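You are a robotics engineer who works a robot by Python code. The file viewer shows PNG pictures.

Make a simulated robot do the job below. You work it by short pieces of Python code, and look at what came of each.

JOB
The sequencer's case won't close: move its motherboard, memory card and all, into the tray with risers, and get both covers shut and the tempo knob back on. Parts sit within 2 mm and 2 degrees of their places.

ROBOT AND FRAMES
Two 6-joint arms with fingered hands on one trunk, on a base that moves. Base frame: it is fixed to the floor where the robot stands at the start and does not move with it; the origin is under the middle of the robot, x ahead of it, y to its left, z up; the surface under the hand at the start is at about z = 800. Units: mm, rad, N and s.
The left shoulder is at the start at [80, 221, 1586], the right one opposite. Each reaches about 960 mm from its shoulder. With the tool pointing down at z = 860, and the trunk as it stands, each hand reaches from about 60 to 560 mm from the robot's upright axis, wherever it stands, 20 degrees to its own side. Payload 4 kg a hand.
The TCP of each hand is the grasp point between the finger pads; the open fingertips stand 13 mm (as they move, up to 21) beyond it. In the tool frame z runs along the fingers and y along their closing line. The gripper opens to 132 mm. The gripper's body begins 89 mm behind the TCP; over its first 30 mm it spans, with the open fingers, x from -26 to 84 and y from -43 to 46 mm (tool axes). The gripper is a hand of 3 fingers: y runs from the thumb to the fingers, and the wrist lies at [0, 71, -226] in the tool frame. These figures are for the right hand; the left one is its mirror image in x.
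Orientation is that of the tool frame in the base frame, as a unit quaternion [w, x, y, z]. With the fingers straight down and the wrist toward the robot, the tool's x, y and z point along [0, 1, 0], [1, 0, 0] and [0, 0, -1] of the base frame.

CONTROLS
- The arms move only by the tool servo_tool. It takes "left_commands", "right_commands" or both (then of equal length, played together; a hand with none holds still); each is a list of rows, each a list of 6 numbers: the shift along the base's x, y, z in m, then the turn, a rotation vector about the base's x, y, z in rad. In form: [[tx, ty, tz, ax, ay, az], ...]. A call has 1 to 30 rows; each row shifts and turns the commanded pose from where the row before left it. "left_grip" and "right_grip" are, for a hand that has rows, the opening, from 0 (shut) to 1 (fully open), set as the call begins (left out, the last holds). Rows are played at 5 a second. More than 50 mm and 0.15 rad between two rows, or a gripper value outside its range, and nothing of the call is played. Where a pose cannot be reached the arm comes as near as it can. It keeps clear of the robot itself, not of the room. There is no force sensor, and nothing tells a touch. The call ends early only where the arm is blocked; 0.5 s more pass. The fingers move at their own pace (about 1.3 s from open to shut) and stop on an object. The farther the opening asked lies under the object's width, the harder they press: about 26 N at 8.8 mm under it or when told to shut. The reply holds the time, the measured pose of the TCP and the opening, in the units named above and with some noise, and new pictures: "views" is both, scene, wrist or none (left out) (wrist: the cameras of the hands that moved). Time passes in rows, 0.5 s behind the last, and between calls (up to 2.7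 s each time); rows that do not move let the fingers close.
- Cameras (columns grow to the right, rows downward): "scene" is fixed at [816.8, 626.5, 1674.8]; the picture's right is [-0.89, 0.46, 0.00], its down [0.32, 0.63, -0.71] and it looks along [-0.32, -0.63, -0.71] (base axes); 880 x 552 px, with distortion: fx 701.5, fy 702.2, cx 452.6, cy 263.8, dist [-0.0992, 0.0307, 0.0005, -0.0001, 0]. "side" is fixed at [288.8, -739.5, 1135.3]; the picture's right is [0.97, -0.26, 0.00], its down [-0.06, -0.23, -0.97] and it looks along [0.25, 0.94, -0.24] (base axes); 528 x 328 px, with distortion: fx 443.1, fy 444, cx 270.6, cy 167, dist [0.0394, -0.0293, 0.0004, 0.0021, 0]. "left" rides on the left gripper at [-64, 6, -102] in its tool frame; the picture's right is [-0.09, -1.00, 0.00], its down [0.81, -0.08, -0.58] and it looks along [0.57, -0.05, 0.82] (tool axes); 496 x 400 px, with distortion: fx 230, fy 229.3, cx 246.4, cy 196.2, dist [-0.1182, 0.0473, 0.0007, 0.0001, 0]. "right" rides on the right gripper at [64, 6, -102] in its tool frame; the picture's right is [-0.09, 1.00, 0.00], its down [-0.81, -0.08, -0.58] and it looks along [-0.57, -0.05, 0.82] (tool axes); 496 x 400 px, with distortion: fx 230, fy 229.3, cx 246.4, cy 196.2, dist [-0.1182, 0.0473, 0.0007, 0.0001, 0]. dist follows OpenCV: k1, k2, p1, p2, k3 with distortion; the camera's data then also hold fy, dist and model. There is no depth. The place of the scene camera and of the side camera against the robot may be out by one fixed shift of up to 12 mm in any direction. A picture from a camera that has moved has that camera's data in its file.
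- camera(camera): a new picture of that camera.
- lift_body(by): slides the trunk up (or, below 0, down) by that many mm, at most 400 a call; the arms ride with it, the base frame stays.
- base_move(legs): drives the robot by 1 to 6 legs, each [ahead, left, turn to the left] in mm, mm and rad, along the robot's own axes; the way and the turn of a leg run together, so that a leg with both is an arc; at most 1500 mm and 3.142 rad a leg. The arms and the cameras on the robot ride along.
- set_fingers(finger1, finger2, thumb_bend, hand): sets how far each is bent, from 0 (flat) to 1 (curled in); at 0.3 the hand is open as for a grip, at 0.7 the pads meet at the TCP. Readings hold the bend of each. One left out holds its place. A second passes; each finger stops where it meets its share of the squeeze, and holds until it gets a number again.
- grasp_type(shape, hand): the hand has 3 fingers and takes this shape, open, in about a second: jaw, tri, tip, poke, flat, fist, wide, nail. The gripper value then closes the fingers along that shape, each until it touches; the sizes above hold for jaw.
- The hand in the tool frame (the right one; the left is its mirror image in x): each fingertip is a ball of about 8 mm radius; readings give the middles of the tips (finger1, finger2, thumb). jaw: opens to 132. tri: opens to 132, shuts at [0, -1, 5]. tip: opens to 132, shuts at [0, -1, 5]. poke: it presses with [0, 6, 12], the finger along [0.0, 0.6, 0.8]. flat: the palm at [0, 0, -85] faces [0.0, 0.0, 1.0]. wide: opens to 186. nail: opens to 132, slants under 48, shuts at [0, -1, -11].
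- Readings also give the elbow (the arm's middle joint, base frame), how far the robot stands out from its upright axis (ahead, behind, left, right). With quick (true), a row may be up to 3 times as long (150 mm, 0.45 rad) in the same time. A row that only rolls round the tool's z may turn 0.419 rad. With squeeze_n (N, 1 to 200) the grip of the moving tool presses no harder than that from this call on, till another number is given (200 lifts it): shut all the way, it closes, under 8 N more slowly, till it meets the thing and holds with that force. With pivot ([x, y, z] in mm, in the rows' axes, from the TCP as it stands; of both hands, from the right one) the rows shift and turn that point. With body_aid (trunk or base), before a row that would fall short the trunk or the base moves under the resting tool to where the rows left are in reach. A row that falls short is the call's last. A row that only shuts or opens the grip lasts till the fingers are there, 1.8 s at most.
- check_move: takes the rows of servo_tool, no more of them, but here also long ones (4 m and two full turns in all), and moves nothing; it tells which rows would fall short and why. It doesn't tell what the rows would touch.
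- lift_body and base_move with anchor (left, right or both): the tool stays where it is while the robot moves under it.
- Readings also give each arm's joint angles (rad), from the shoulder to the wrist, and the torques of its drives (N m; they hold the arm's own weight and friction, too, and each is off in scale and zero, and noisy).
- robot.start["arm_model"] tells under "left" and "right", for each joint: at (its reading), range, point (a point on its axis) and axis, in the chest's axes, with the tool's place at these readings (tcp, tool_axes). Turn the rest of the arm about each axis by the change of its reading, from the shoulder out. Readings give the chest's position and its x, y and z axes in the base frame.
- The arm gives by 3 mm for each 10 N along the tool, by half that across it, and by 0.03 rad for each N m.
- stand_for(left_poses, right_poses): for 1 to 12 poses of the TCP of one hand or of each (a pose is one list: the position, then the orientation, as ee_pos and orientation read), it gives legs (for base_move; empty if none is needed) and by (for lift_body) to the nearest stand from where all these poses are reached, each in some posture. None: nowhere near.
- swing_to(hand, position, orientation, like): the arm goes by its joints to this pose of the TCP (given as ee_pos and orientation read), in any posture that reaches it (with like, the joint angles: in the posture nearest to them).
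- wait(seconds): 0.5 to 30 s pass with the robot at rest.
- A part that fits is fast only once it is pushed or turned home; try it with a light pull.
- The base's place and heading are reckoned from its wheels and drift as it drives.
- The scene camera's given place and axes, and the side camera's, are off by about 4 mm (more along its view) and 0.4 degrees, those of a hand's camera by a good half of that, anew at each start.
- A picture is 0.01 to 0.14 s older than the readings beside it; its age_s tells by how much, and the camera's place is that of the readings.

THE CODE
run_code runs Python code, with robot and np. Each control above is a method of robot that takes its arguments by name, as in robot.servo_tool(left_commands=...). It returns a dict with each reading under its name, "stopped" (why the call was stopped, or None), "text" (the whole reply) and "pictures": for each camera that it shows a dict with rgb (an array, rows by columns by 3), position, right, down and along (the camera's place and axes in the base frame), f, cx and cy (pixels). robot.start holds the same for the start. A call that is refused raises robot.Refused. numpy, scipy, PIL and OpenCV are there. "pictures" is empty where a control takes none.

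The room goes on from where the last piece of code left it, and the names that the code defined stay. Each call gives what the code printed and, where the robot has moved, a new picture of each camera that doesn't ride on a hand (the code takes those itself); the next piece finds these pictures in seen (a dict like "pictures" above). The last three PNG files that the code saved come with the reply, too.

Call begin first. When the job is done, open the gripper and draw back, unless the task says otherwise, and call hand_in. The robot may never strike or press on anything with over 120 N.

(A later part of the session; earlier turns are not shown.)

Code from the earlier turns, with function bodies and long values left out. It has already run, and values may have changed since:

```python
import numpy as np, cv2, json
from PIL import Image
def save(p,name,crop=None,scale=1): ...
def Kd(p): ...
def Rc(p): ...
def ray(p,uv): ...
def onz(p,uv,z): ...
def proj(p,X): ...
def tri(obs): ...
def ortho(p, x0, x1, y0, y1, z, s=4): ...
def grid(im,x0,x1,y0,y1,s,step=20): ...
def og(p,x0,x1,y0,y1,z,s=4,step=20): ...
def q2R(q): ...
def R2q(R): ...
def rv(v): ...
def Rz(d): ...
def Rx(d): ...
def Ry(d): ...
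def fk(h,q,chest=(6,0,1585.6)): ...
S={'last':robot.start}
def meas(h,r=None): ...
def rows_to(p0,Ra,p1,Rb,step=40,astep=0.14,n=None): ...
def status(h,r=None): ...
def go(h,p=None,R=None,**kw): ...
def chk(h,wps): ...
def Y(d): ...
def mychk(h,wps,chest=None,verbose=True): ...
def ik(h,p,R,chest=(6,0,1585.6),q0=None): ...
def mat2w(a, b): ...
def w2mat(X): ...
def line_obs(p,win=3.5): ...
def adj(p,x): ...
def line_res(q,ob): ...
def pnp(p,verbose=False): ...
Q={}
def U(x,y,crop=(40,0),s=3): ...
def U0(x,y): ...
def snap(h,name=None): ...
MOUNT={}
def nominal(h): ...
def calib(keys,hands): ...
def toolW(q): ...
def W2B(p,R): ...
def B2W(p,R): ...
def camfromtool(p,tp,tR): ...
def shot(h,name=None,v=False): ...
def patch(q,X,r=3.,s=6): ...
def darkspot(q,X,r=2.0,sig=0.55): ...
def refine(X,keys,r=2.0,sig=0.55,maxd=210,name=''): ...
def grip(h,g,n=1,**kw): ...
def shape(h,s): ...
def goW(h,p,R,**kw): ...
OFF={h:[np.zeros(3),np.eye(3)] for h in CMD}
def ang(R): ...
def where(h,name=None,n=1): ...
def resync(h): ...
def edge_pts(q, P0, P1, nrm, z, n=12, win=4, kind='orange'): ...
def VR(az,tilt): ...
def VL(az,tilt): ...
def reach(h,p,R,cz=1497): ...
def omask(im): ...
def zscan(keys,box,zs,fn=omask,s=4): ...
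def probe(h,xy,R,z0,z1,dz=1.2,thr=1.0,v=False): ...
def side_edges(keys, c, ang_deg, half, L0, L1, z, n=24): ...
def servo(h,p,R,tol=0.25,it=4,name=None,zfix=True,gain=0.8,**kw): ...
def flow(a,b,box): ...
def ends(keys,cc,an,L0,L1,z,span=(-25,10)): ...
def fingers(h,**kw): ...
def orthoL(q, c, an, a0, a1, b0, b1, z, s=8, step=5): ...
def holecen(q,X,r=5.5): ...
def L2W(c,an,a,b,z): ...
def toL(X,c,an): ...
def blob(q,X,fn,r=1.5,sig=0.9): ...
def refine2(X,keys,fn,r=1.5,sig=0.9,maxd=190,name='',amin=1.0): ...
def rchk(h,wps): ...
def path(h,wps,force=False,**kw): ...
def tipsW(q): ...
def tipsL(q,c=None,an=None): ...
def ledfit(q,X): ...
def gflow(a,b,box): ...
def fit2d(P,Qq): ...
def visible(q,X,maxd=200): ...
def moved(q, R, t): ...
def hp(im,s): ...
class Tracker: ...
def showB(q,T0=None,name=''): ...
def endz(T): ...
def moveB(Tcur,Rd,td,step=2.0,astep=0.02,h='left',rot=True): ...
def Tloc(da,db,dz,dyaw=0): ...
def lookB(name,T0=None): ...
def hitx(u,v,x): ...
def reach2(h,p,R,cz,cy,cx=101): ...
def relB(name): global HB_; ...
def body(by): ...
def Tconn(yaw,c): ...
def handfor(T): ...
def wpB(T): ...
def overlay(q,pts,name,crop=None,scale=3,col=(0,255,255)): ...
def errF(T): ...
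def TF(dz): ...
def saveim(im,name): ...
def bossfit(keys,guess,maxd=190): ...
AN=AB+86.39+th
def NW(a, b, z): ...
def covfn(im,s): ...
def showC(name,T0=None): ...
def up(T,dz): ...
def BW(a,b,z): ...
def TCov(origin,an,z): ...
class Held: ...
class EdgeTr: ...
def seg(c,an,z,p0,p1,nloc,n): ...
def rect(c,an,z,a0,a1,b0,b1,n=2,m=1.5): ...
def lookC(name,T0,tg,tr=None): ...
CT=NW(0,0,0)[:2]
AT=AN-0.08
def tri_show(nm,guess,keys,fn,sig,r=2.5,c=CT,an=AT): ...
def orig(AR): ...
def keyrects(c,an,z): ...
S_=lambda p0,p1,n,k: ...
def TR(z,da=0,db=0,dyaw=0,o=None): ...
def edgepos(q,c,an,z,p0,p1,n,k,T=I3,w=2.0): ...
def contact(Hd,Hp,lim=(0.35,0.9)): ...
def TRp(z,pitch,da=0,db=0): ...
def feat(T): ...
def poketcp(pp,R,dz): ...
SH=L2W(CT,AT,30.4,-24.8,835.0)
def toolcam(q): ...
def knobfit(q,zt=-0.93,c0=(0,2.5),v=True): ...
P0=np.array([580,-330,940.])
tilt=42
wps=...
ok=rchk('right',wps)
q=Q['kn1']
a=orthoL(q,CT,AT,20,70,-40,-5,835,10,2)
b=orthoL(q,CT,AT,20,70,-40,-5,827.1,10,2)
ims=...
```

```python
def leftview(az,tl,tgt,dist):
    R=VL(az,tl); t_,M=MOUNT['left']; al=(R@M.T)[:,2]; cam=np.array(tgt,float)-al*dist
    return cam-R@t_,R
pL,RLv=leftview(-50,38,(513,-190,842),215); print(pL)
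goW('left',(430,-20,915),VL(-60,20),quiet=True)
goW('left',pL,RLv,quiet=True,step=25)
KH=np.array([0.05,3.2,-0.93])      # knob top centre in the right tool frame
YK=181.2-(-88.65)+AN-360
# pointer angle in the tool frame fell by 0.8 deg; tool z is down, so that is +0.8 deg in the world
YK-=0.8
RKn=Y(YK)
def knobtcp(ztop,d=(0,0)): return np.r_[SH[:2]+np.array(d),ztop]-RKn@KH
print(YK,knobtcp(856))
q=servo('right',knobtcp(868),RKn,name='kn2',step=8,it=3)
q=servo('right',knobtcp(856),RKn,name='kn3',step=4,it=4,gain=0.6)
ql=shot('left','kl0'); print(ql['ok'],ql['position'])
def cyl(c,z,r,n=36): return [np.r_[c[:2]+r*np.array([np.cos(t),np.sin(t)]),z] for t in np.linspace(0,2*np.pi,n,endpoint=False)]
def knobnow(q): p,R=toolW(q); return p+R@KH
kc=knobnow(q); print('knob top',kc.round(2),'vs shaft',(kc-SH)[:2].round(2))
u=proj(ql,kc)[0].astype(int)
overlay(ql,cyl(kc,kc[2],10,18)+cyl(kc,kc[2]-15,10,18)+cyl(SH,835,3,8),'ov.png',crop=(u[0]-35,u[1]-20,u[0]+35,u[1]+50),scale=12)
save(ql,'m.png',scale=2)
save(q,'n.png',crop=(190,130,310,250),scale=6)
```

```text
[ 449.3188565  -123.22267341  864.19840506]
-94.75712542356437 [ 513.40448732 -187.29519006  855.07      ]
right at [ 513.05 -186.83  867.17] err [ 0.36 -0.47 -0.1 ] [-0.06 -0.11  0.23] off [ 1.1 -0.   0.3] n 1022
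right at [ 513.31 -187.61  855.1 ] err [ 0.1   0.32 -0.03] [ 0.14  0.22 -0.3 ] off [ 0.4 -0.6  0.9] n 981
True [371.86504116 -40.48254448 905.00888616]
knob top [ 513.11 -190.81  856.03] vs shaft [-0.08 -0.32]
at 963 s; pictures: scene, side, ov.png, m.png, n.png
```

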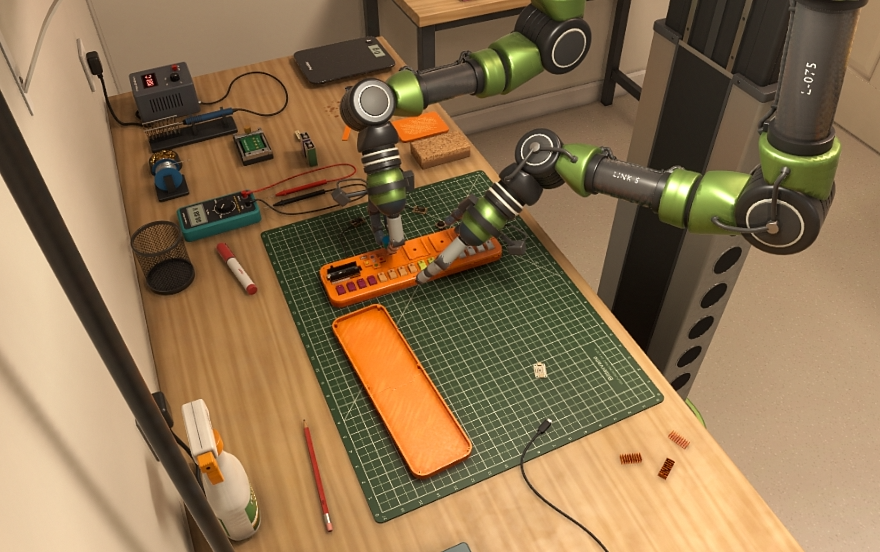

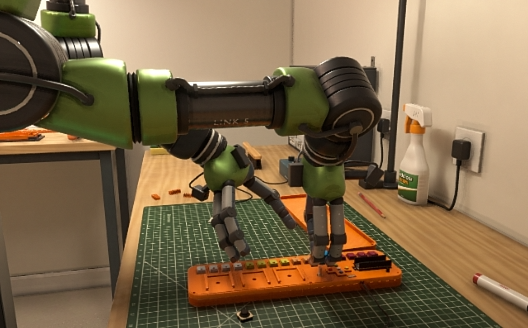

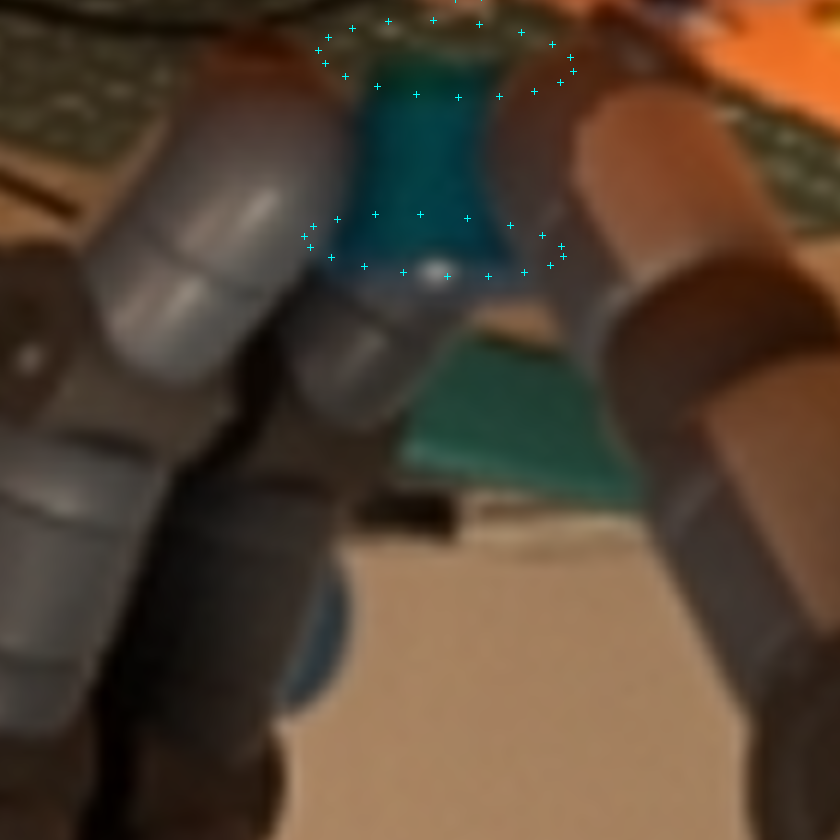

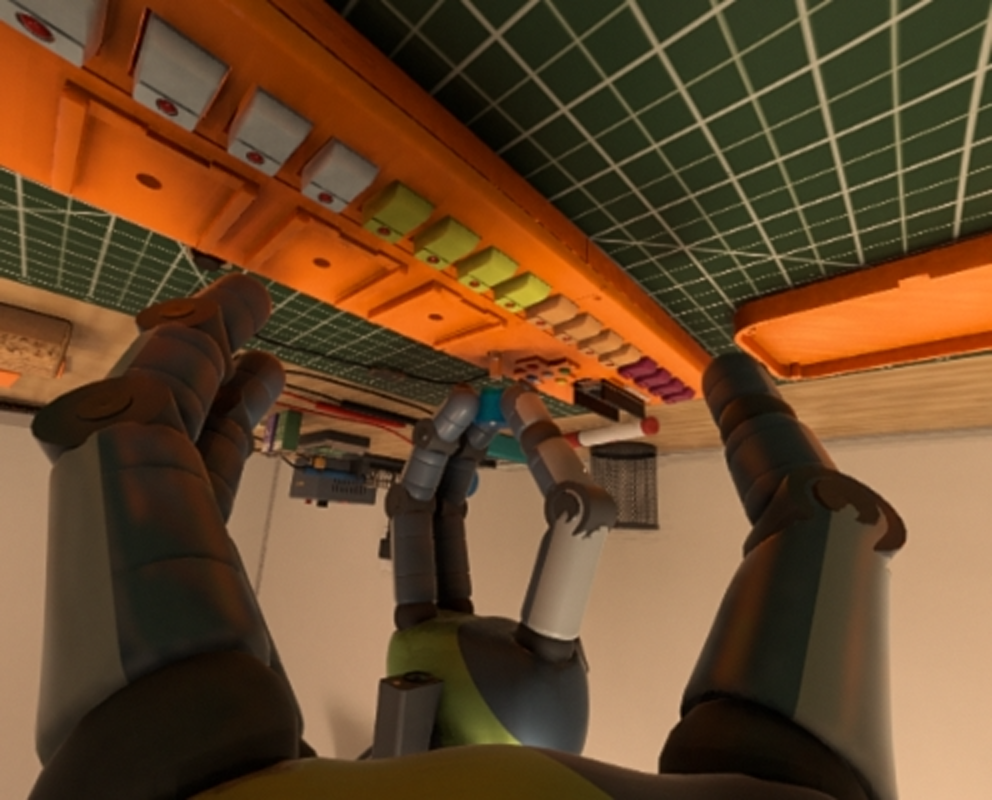

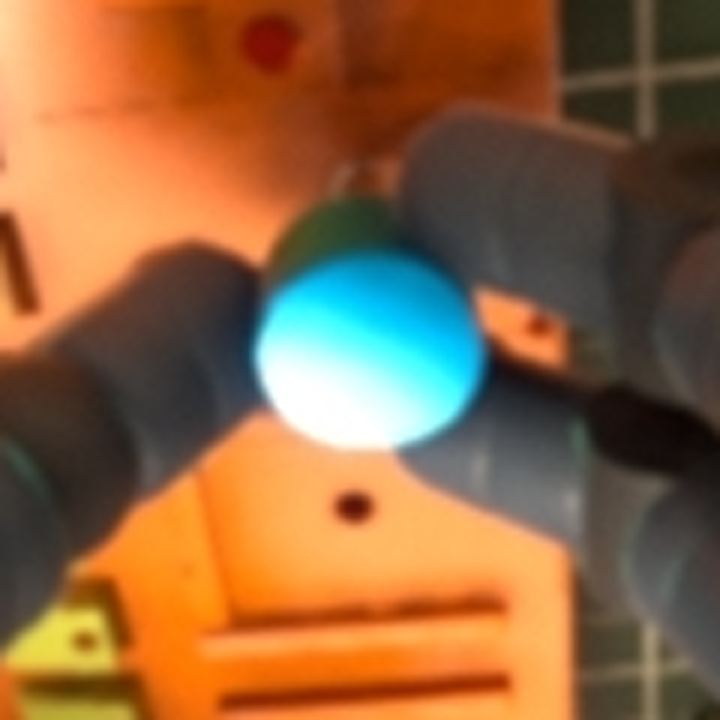

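```python
def ovk(ql,kc,name,marks=True):
    u=proj(ql,np.r_[SH[:2],841])[0].astype(int)
    overlay(ql,(cyl(kc,kc[2],10,18)+cyl(kc,kc[2]-15,10,18)+cyl(SH,835,3,8)+cyl(SH,823.2,4.2,8)+[np.r_[SH[:2],z] for z in range(820,866,5)]) if marks else [],name,crop=(u[0]-30,u[1]-28,u[0]+30,u[1]+28),scale=14)
    Image.open(name).rotate(180).save(name)
ovk(ql,kc,'ov.png'); ovk(ql,kc,'ov2.png',False)
print(toolW(ql)[0],B2W(*ql['tcp'])[0],ang(toolW(ql)[1]@B2W(*ql['tcp'])[1].T),len(ql['ob'][0]))
```

```text
[ 449.16952282 -123.80776473  865.30443857] [ 449.70232142 -122.19039507  865.12727539] [-0.07 -0.19 -0.17] 467
at 963 s; pictures: ov.png, ov2.png
```

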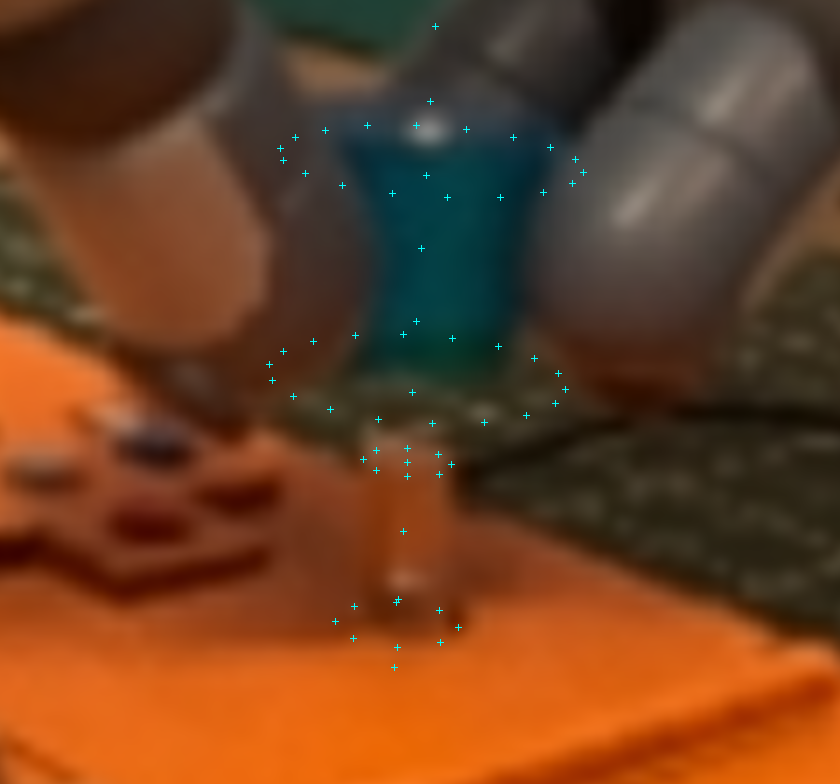

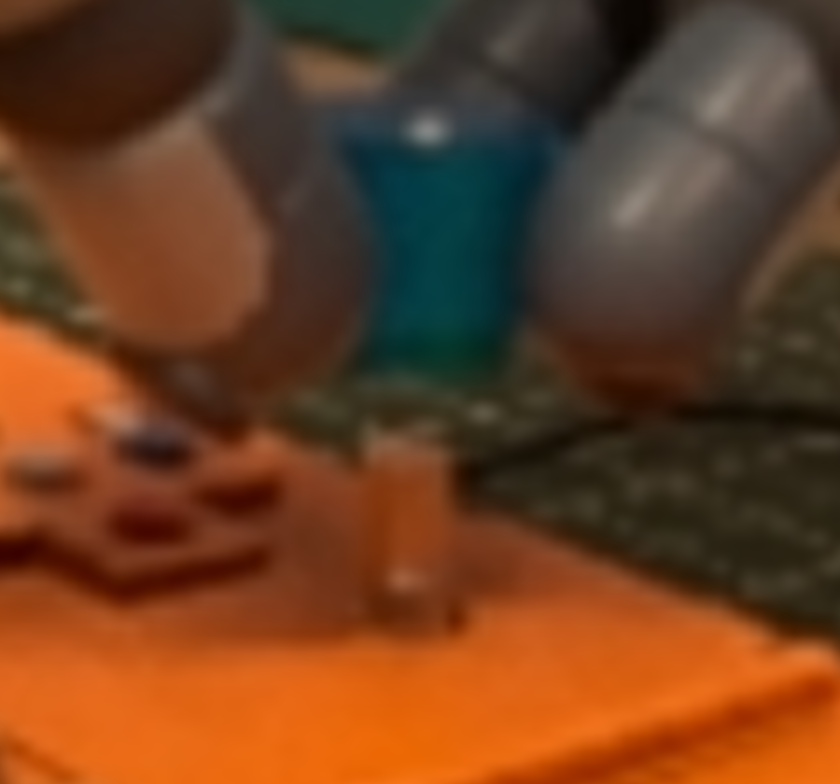

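```python
LV=['kl0']
for nm,az,tl,dist in [('kl1',-45,22,185),('kl2',-22,28,200),('kl3',-68,25,190)]:
    pL,RLv=leftview(az,tl,(513,-190,848),dist)
    ok=rchk('left',[(pL,RLv)]); print(nm,pL.round(0),ok[0],ok[1][-90:])
```

```text
kl1 [ 470. -152.  878.] True ent (base frame): [[416.0, -193.0, 867.0], [431.0, -208.0, 876.0], [519.0, -104.0, 872.0]]
kl2 [ 443. -167.  879.] True ent (base frame): [[410.0, -225.0, 867.0], [430.0, -233.0, 878.0], [471.0, -103.0, 873.0]]
kl3 [ 485. -133.  878.] True ent (base frame): [[420.0, -149.0, 866.0], [428.0, -170.0, 876.0], [550.0, -108.0, 872.0]]
at 963 s; pictures: scene, side
```

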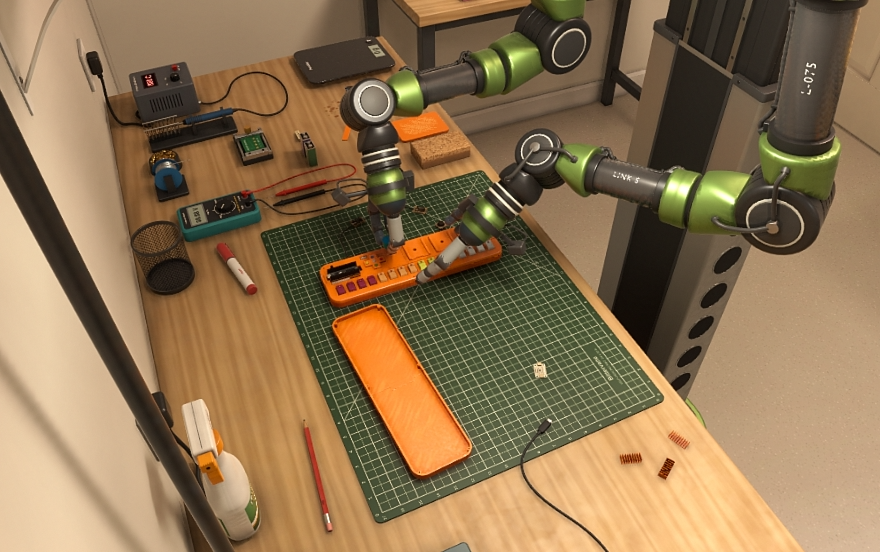

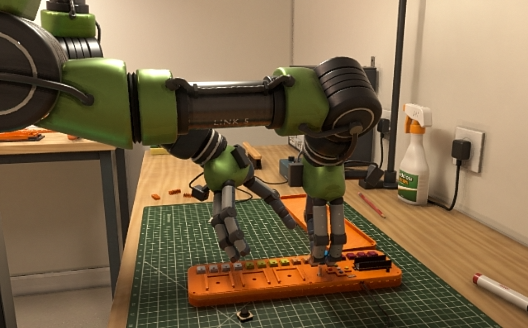

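```python
for nm,az,tl,dist in [('kl1',-38,30,212),('kl2',-68,30,205)]:
    pL,RLv=leftview(az,tl,(513,-190,846),dist)
    goW('left',pL,RLv,quiet=True,step=15,astep=0.08)
    ql=shot('left',nm); print(nm,ql['ok'],ql['position'].round(1))
    ovk(ql,kc,nm+'.png')
q=shot('right','kn4'); kc=knobnow(q); print(kc)
```

```text
kl1 True [355.7 -80.4 934.7]
kl2 True [434.3 -21.2 931.5]
[ 513.21592506 -190.83290477  855.9605892 ]
at 967 s; pictures: scene, side, kl1.png, kl2.png
```

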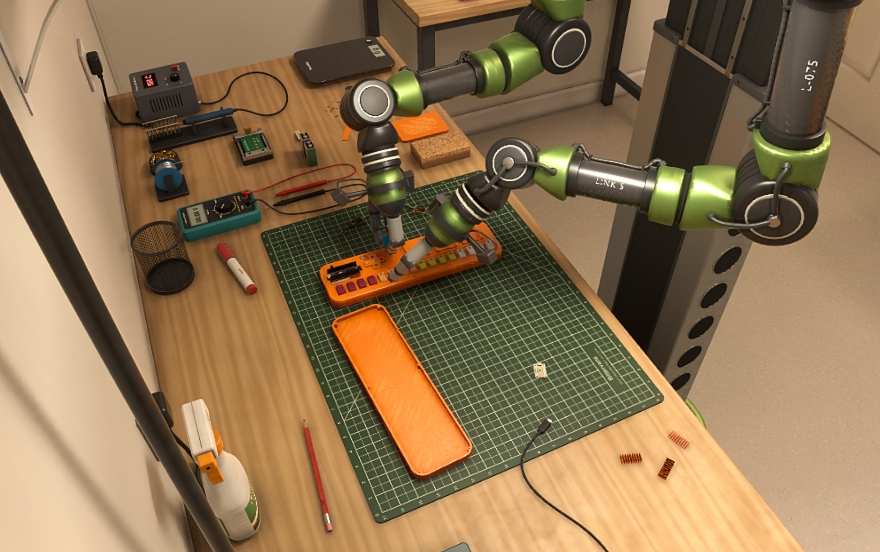

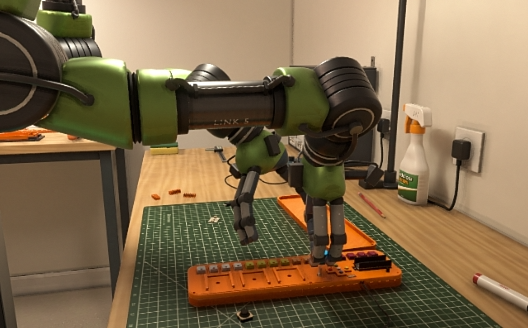

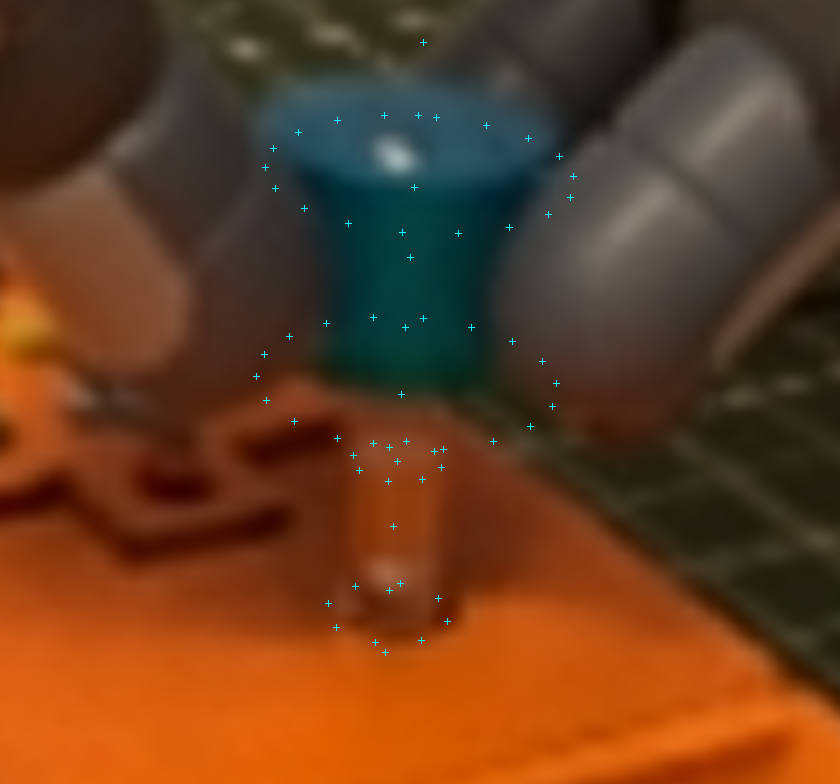

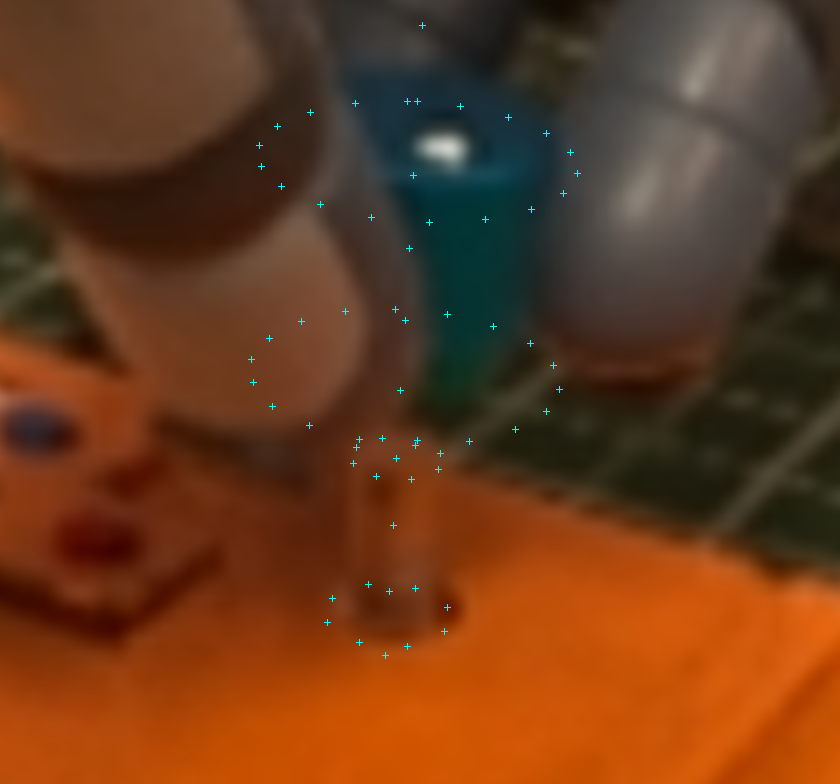

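```python
def whiteblob(q,u0,r=4):
    img=np.asarray(q['rgb']).astype('f4'); x0,y0=int(round(u0[0])),int(round(u0[1]))
    sub=img[y0-r:y0+r+1,x0-r:x0+r+1].min(2)*0+img[y0-r:y0+r+1,x0-r:x0+r+1,0]*(img[y0-r:y0+r+1,x0-r:x0+r+1,2]>0.75*img[y0-r:y0+r+1,x0-r:x0+r+1,0])
    w=np.clip(sub-0.5*sub.max(),0,None); yy,xx=np.mgrid[-r:r+1,-r:r+1]
    return np.array([x0+(xx*w).sum()/w.sum(),y0+(yy*w).sum()/w.sum()])
pR,RR_=toolW(Q['kn4'])
pt0=pR+RR_@np.array([-5.81,-0.67,-0.93])
camR=pR+RR_@toolcam(Q['kn_now'])['position']
dR_=(pt0-camR)/np.linalg.norm(pt0-camR)
for k in ['kl0','kl1','kl2']:
    ql=Q[k]; u=whiteblob(ql,proj(ql,pt0+np.array([1.2,0,2.7]))[0],3)
    v=ray(ql,u)[0]; o=ql['position']
    # use only the horizontal bearing of the left view
    nrm=np.array([-v[1],v[0],0]); s_=((o-pt0)@nrm)/(dR_@nrm); P=pt0+s_*dR_
    Pf,e=tri([(ql,u),(dict(Q['kn4']),proj(Q['kn4'],pt0)[0])])
    print(k,u.round(2),'bearing only: tool',(RR_.T@(P-pR)).round(2),' full:',(RR_.T@(Pf-pR)).round(2),e)
X,e=tri([(Q[k],whiteblob(Q[k],proj(Q[k],pt0+np.array([1.2,0,2.7]))[0],3)) for k in ['kl0','kl1','kl2']]); print('left only',(RR_.T@(X-pR)).round(2),e)
# references: buttons seen in the same pictures
for k in ['kl0','kl1','kl2']:
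    ql=Q[k]; L=[]
    for i in (6,7,8,9):
        P=NW(-137.52+18.03*i,18.1,828.0); Xs,a=blob(ql,P,lambda im:im[...,0]-2*im[...,1],2.5,1.0); L.append((proj(ql,Xs)[0]-proj(ql,P)[0]).round(2).tolist())
    print(k,'LED px residuals',L)
```

```text
kl0 [245.9  211.36] bearing only: tool [-3.56 -0.44 -4.11]  full: [-3.46 -0.4  -4.3 ] [array([ 0., -0.]), array([0.1, 0. ])]
kl1 [247.25 206.37] bearing only: tool [-2.93 -0.38 -5.  ]  full: [-3.51 -0.56 -4.08] [array([-0.2,  0. ]), array([-0.2, -0.1])]
kl2 [241.75 205.91] bearing only: tool [-3.93 -0.48 -3.59]  full: [-3.82 -0.42 -3.84] [array([ 0.1, -0. ]), array([0.1, 0.1])]
left only [-4.4  -1.26 -4.47] [array([ 0.1, -0.1]), array([ 0., -0.]), array([-0.1,  0.2])]
kl0 LED px residuals [[0.46, 0.57], [0.6, 0.5], [0.86, 0.4], [0.63, 0.39]]
kl1 LED px residuals [[0.44, 0.64], [0.6, 0.58], [0.52, 0.5], [0.72, 0.54]]
kl2 LED px residuals [[0.95, 0.39], [0.77, 0.21], [0.87, 0.24], [0.8, 0.23]]
at 967 s; pictures: none, as the robot has not moved
```

```python
for k in ['g_knob','knob_air','kn_now']: c_,r_,a_=knobfit(Q[k],zt=-3.85,c0=(1.8,2.8))
KH=np.array([c_[0]-0.05,c_[1]-0.05,-3.85])
pL,RLv=leftview(-38,30,(513,-190,846),212)
goW('left',pL,RLv,quiet=True,step=15,astep=0.08)
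q=servo('right',knobtcp(853.5),RKn,name='kn5',step=2,it=4,gain=0.6,tol=0.2)
kc=knobnow(q); print('knob top',kc.round(2),'vs shaft',(kc-SH)[:2].round(2))
def ovk(ql,kc,name,marks=True,h=13.7):
    u=proj(ql,np.r_[SH[:2],840])[0].astype(int)
    overlay(ql,(cyl(kc,kc[2],9.85,18)+cyl(kc,kc[2]-h,9.85,18)+cyl(SH,836,3,8)+[np.r_[SH[:2],z] for z in range(820,866,5)]) if marks else [],name,crop=(u[0]-26,u[1]-24,u[0]+26,u[1]+24),scale=16)
    Image.open(name).rotate(180).save(name)
ql=shot('left','kl3'); ovk(ql,kc,'ov.png'); ovk(ql,kc,'ov2.png',False)
```

```text
centre [1.91 2.21] r 9.74 pointer [-5.65 -3.92] abs [-3.75 -1.71] ang -145.3 n 48
centre [1.92 3.05] r 9.8 pointer [-5.71 -3.79] abs [-3.79 -0.74] ang -146.5 n 48
centre [2.01 3.35] r 9.86 pointer [-5.75 -3.81] abs [-3.74 -0.46] ang -146.5 n 48
right at [ 510.8  -186.97  849.38] err [ 0.71 -0.07  0.27] [ 0.07 -0.    0.22] off [ 0.7 -0.1  1. ] n 1008
knob top [ 512.46 -190.42  853.23] vs shaft [-0.73  0.07]
at 974 s; pictures: scene, side, ov.png, ov2.png
```

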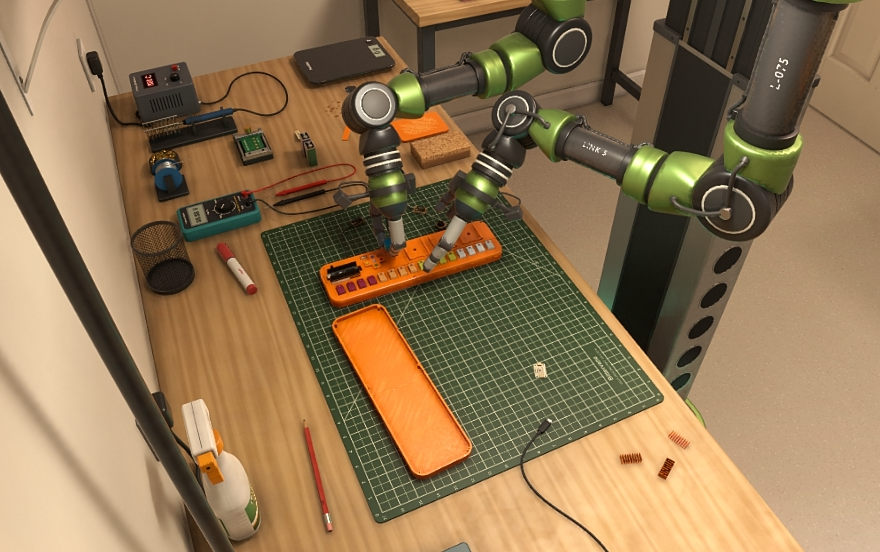

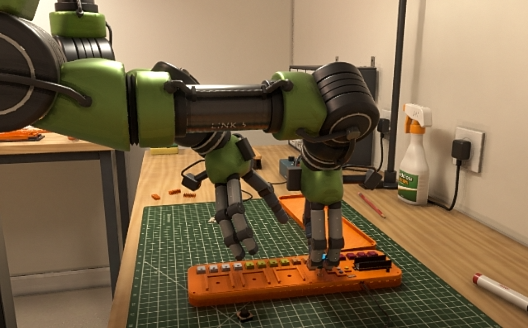

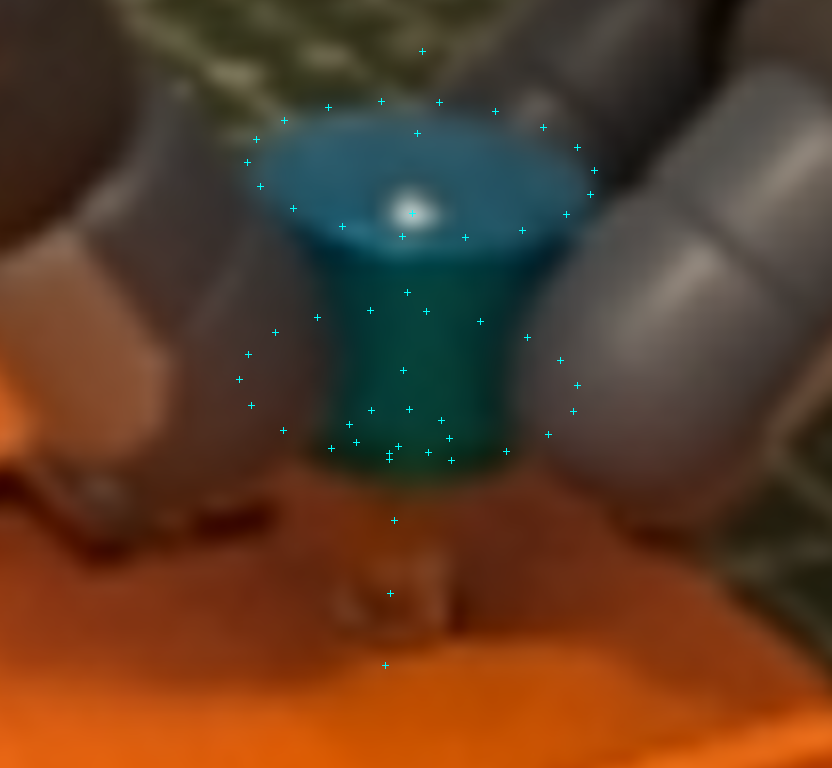

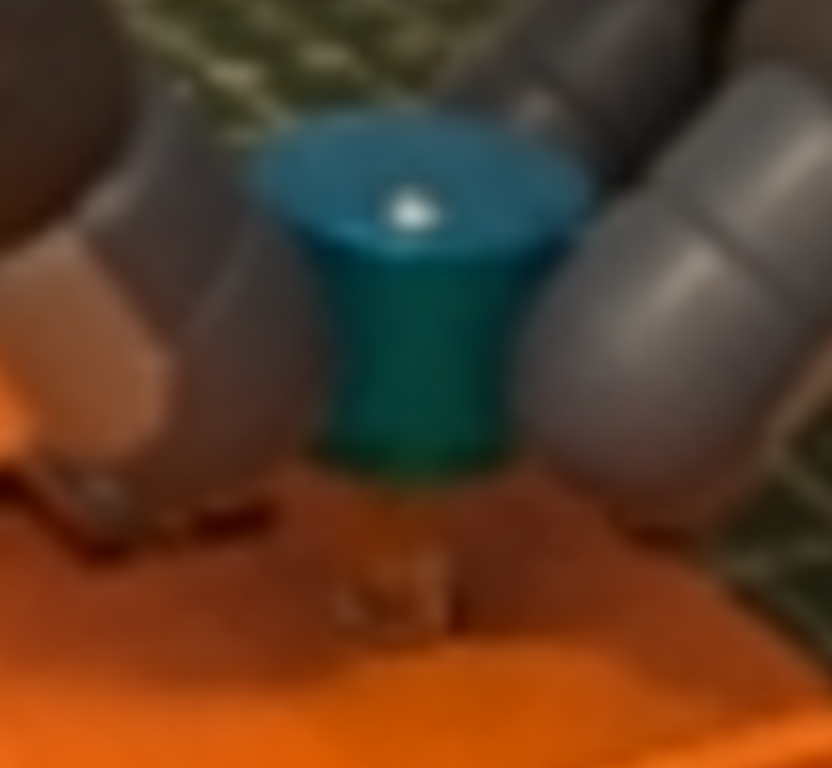

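```python
def kstep(z,g=0.5,name='kn6',corr=True):
    global q,kc
    goW('right',knobtcp(z),RKn,quiet=True,step=1.0)
    q=shot('right',name); kc=knobnow(q); e=kc-np.r_[SH[:2],z]; p,R=toolW(q)
    img=np.asarray(q['rgb']).astype('f4'); m=(img[150:230,215:290,2]>img[150:230,215:290,0]+15)|(img[150:230,215:290].min(2)>235); m=m&(img[150:230,215:290,2]>120)
    yy,xx=np.nonzero(m)
    print('cmd',z,'err',e.round(2),'rot',ang(R@RKn.T),'blob',round(xx.mean(),2),round(yy.mean(),2),len(xx),'w',S['last']['right_grip_width'],'tq',S['last']['right_joint torques'][1:6:2])
    if corr: OFF['right'][0]=OFF['right'][0]-g*np.r_[e[:2],0]
    return e
OFF['right'][0]=OFF['right'][0]+np.array([0.35,0,0])
for i in range(4):
    e=kstep(852.6,g=0.45)
    if np.abs(e[:2]).max()<0.25:
        OFF['right'][0]=OFF['right'][0]+0.45*np.r_[e[:2],0]; break
for z in (851,849.5,848,846.5):
    e=kstep(z,g=0.3)
    if e[2]>1.5: break
ql=shot('left','kl4'); ovk(ql,kc,'ov.png',h=14.3)
save(q,'n.png',crop=(190,130,310,250),scale=6)
```

```text
cmd 852.6 err [ 0.31 -0.31 -0.11] rot [-0.07 -0.02 -0.21] blob 36.51 38.9 1046 w 9.9 tq [6.49, 7.44, 0.18]
cmd 852.6 err [ 0.3  -0.29 -0.06] rot [-0.07 -0.03 -0.21] blob 36.24 38.53 1006 w 10.4 tq [5.61, 6.74, 0.11]
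cmd 852.6 err [ 0.24 -0.28 -0.08] rot [-0.08 -0.03 -0.21] blob 36.18 38.49 1004 w 10.4 tq [5.91, 6.66, 0.11]
cmd 852.6 err [ 0.25 -0.29 -0.07] rot [-0.08 -0.03 -0.21] blob 36.27 38.62 1041 w 10.4 tq [6.34, 7.17, 0.06]
cmd 851 err [-0.15  0.37  0.49] rot [-0.1  -0.05 -0.21] blob 36.33 38.96 1037 w 10.4 tq [5.7, 6.32, -0.04]
cmd 849.5 err [0.32 0.38 1.68] rot [-0.11 -0.04 -0.22] blob 36.5 39.27 1010 w 10.3 tq [6.09, 5.97, 0.39]
at 979 s; pictures: scene, side, ov.png, n.png
```

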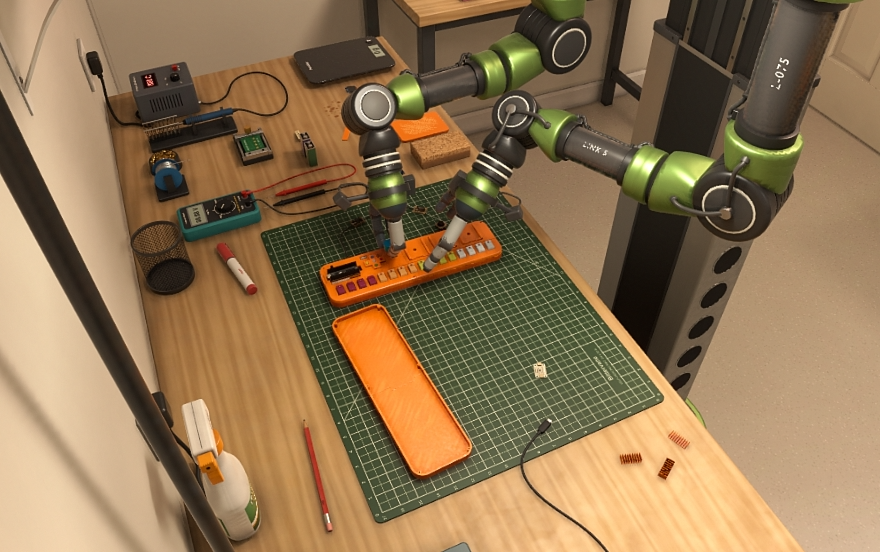

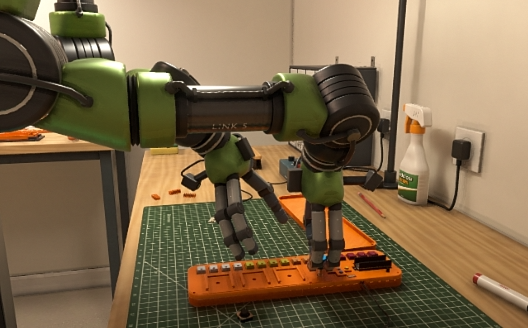

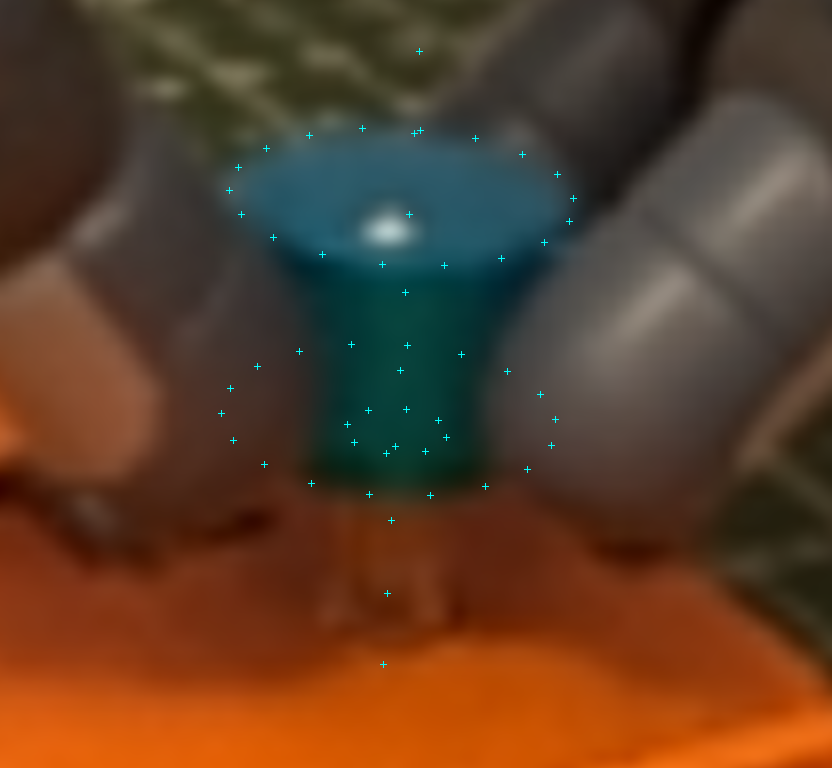

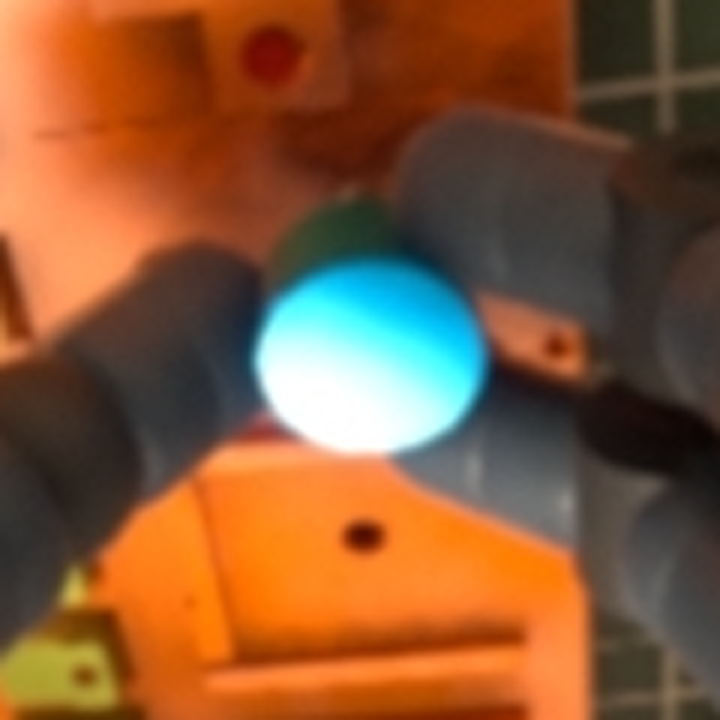

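```python
def centre(z,d=(0,0),tol=0.17,n=6):
    global q,kc
    for i in range(n):
        goW('right',knobtcp(z,d),RKn,quiet=True,step=1.0)
        q=shot('right','kn6'); kc=knobnow(q); e=kc-np.r_[SH[:2]+np.array(d),z]
        print('  centre',z,e.round(2))
        if np.abs(e[:2]).max()<tol: return e
        OFF['right'][0]=OFF['right'][0]-0.55*np.r_[e[:2],0]
    return e
centre(852.3)
for z in (850.8,849.5,848.3):
    e=kstep(z,corr=False)
```

```text
centre 852.3 [0.27 0.65 0.52]
  centre 852.3 [-0.09 -0.18  0.91]
  centre 852.3 [-0.13 -0.14  0.86]
cmd 850.8 err [-0.01  0.04  0.99] rot [-0.09 -0.05 -0.21] blob 36.31 38.61 1024 w 9.7 tq [5.87, 6.35, 0.14]
cmd 849.5 err [-0.02  0.16  1.82] rot [-0.11 -0.09 -0.21] blob 36.32 39.15 1029 w 9.9 tq [6.37, 5.67, 0.18]
cmd 848.3 err [0.05 0.27 2.93] rot [-0.12 -0.09 -0.21] blob 36.33 39.18 1023 w 9.9 tq [5.7, 5.55, 0.17]
at 985 s; pictures: scene, side
```

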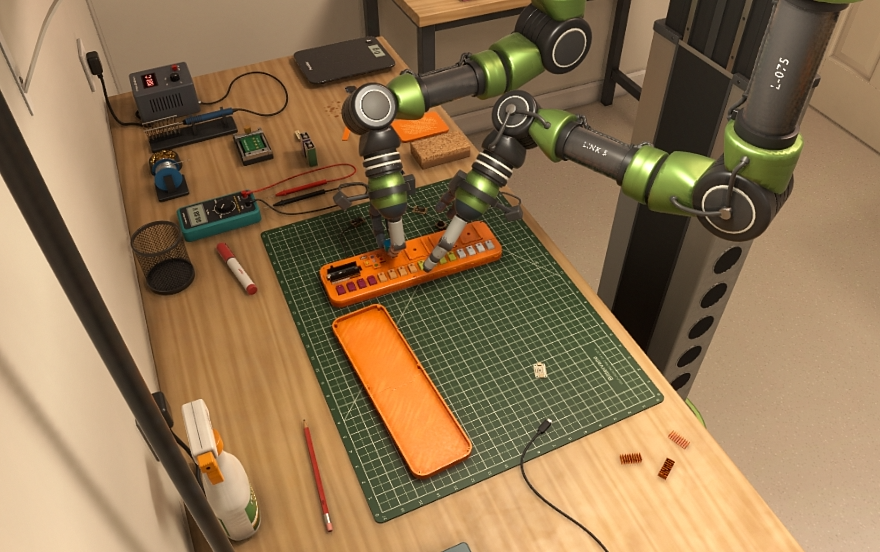

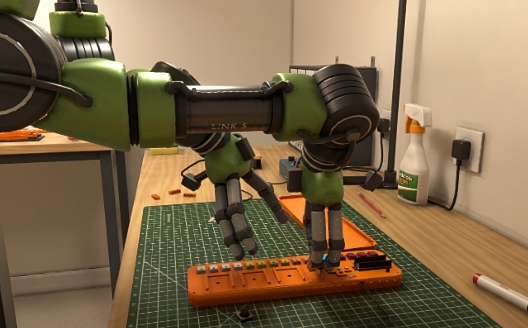

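```python
for z in (847.4,846.5):
    e=kstep(z,corr=False)
ql=shot('left','kl5'); ovk(ql,kc,'ov.png',h=14.3)
```

```text
cmd 847.4 err [ 0.26 -0.14  3.62] rot [-0.08 -0.11 -0.19] blob 36.16 39.47 1031 w 9.9 tq [5.7, 5.17, 0.27]
cmd 846.5 err [ 0.65 -0.07  4.24] rot [-0.13 -0.19 -0.22] blob 36.33 39.87 1056 w 9.9 tq [4.49, 4.2, 0.28]
at 987 s; pictures: scene, side, ov.png
```

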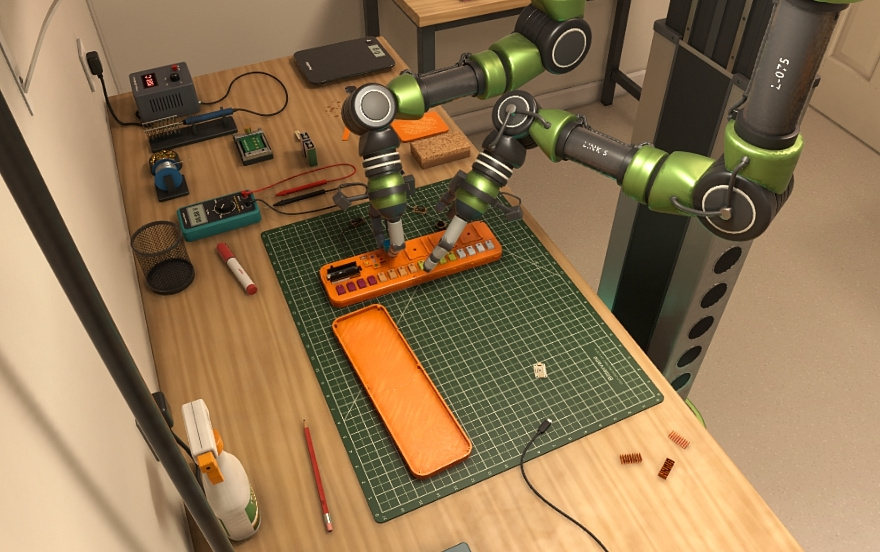

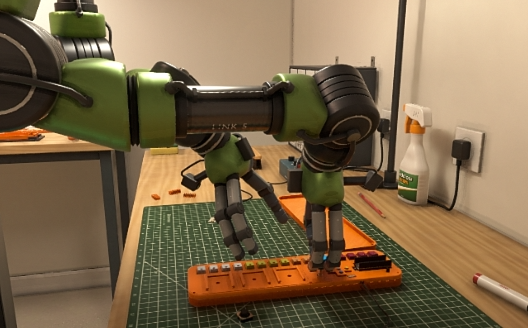

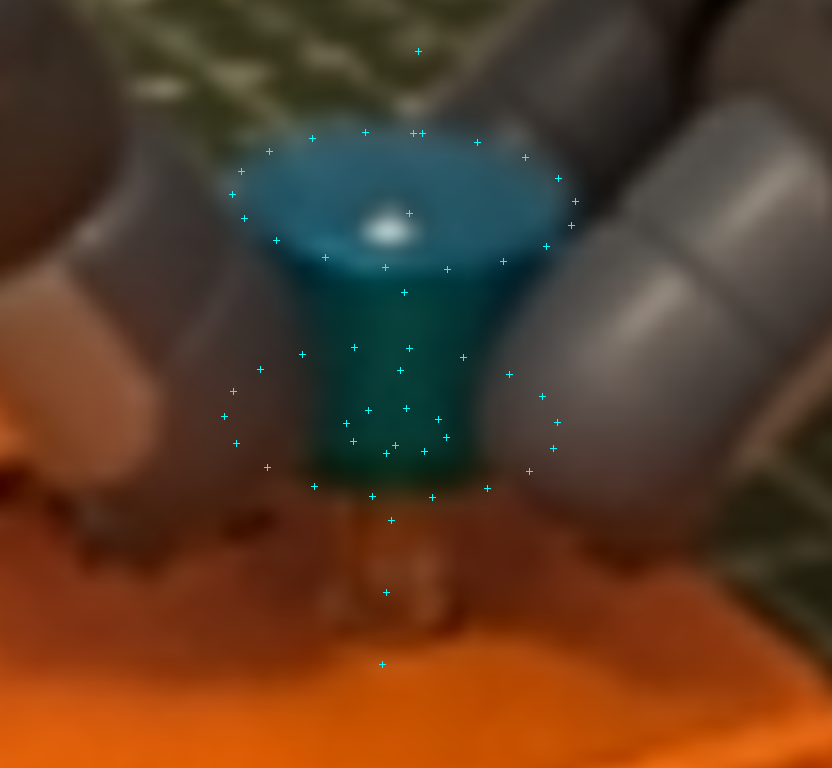

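```python
goW('right',knobtcp(853),RKn,quiet=True,step=1.5)
q=shot('right','kn7'); print(knobnow(q)-SH)
goW('right',knobtcp(875),RKn,quiet=True,step=6)
goW('left',(440,-20,930),VL(-60,30),quiet=True,step=25)
KP=np.array([520,-200,960.])
for rt in (50,60,70):
    Rr=Rx(rt)@RKn; e,m,qq=reach2('right',KP,Rr,1494,-50); print('right',rt,Rr[:,2].round(2),round(e,1),round(m,2))
for az in (-60,-70,-80,-90):
    for tl in (50,60,70):
        p,R=leftview(az,tl,KP,160); e,m,qq=reach2('left',p,R,1494,-50); print(az,tl,p.round(0),round(e,1),round(m,2))
```

```text
[ 0.25534096  0.11270693 19.00754323]
right 50 [ 0.    0.77 -0.64] 0.0 0.08
right 60 [ 0.    0.87 -0.5 ] 0.0 0.03
right 70 [ 0.    0.94 -0.34] 9.9 0.0
-60 50 [ 498. -167.  958.] 0.0 0.68
-60 60 [ 498. -168.  951.] 0.0 0.76
-60 70 [ 499. -170.  944.] 0.0 0.83
-70 50 [ 504. -163.  958.] 0.0 0.67
-70 60 [ 504. -164.  951.] 0.0 0.76
-70 70 [ 505. -166.  944.] 0.0 0.84
-80 50 [ 510. -161.  958.] 0.0 0.7
-80 60 [ 510. -162.  951.] 0.0 0.79
-80 70 [ 511. -164.  944.] 0.0 0.19
-90 50 [ 517. -160.  958.] 0.0 0.56
-90 60 [ 517. -161.  951.] 0.0 0.27
-90 70 [ 517. -163.  944.] 13.8 0.0
at 991 s; pictures: scene, side
```

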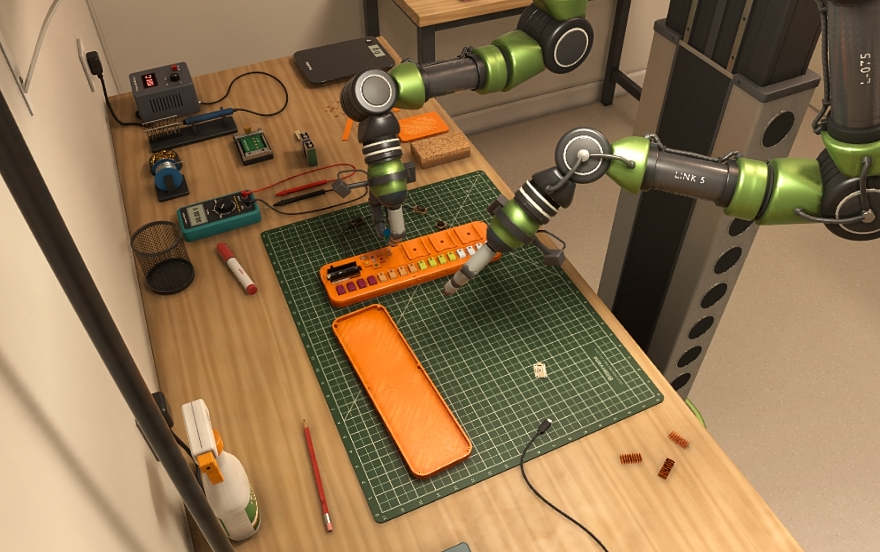

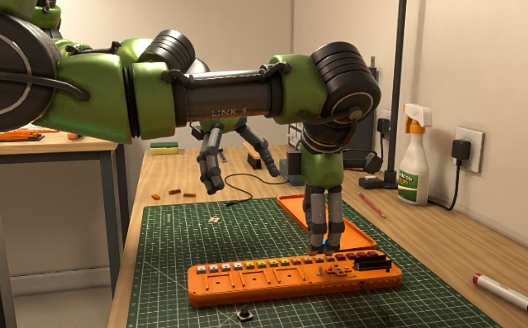

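```python
KP=np.array([540,-200,935.]); Rr=Rx(55)@RKn
print(reach2('right',KP,Rr,1494,-50)[:2])
path('right',[(np.array([520,-195,910.]),RKn),(KP,Rr)],step=12,astep=0.08,quiet=True)
p,R=leftview(-72,66,KP,230); goW('left',p,R,quiet=True,step=20,astep=0.1)
ql=shot('left','ku0'); save(ql,'m.png',scale=2)
qr=shot('right','ku0r'); print(ql['ok'],qr['ok']); save(qr,'n.png',scale=2)
```

```text
(np.float64(3.6111951576948756e-13), np.float64(0.07418356734970954))
left hand would fall short: row 3 (row 3: the arm can't take that pose from this posture; short by 4.0 mm and 0.035 rad; another posture of the arm reaches the last pose; with body_aid the robot looks for a place from which the rows are in reach)
left fingertips at the last pose, as now bent (base frame): [[439.0, -122.0, 896.0], [442.0, -131.0, 918.0], [569.0, -83.0, 908.0]]
[ 503. -102.  912.] err 0.0 margin 0.31 [-0.47 -0.37  0.    1.67  0.83 -0.06 -2.69]
Traceback (most recent call last):
  File "code160", line 4, in <module>
    p,R=leftview(-72,66,KP,230); goW('left',p,R,quiet=True,step=20,astep=0.1)
                                 ~~~^^^^^^^^^^^^^^^^^^^^^^^^^^^^^^^^^^^^^^^^^
  File "code23", line 3, in goW
    pb,Rb=W2B(p,R); return go(h,pb+OFF[h][0],OFF[h][1]@Rb,**kw)
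                           ~~^^^^^^^^^^^^^^^^^^^^^^^^^^^^^^^^^^
  File "code4", line 29, in go
    def go(h,p=None,R=None,**kw): return path(h,[(p,R)],**kw)
                                         ~~~~^^^^^^^^^^^^^^^^
  File "code71", line 14, in path
    if not ok: print(t); mychk(h,wps); raise RuntimeError('out of reach')
                                       ^^^^^^^^^^^^^^^^^^^^^^^^^^^^^^^^^^
RuntimeError: out of reach
at 995 s; pictures: scene, side
```

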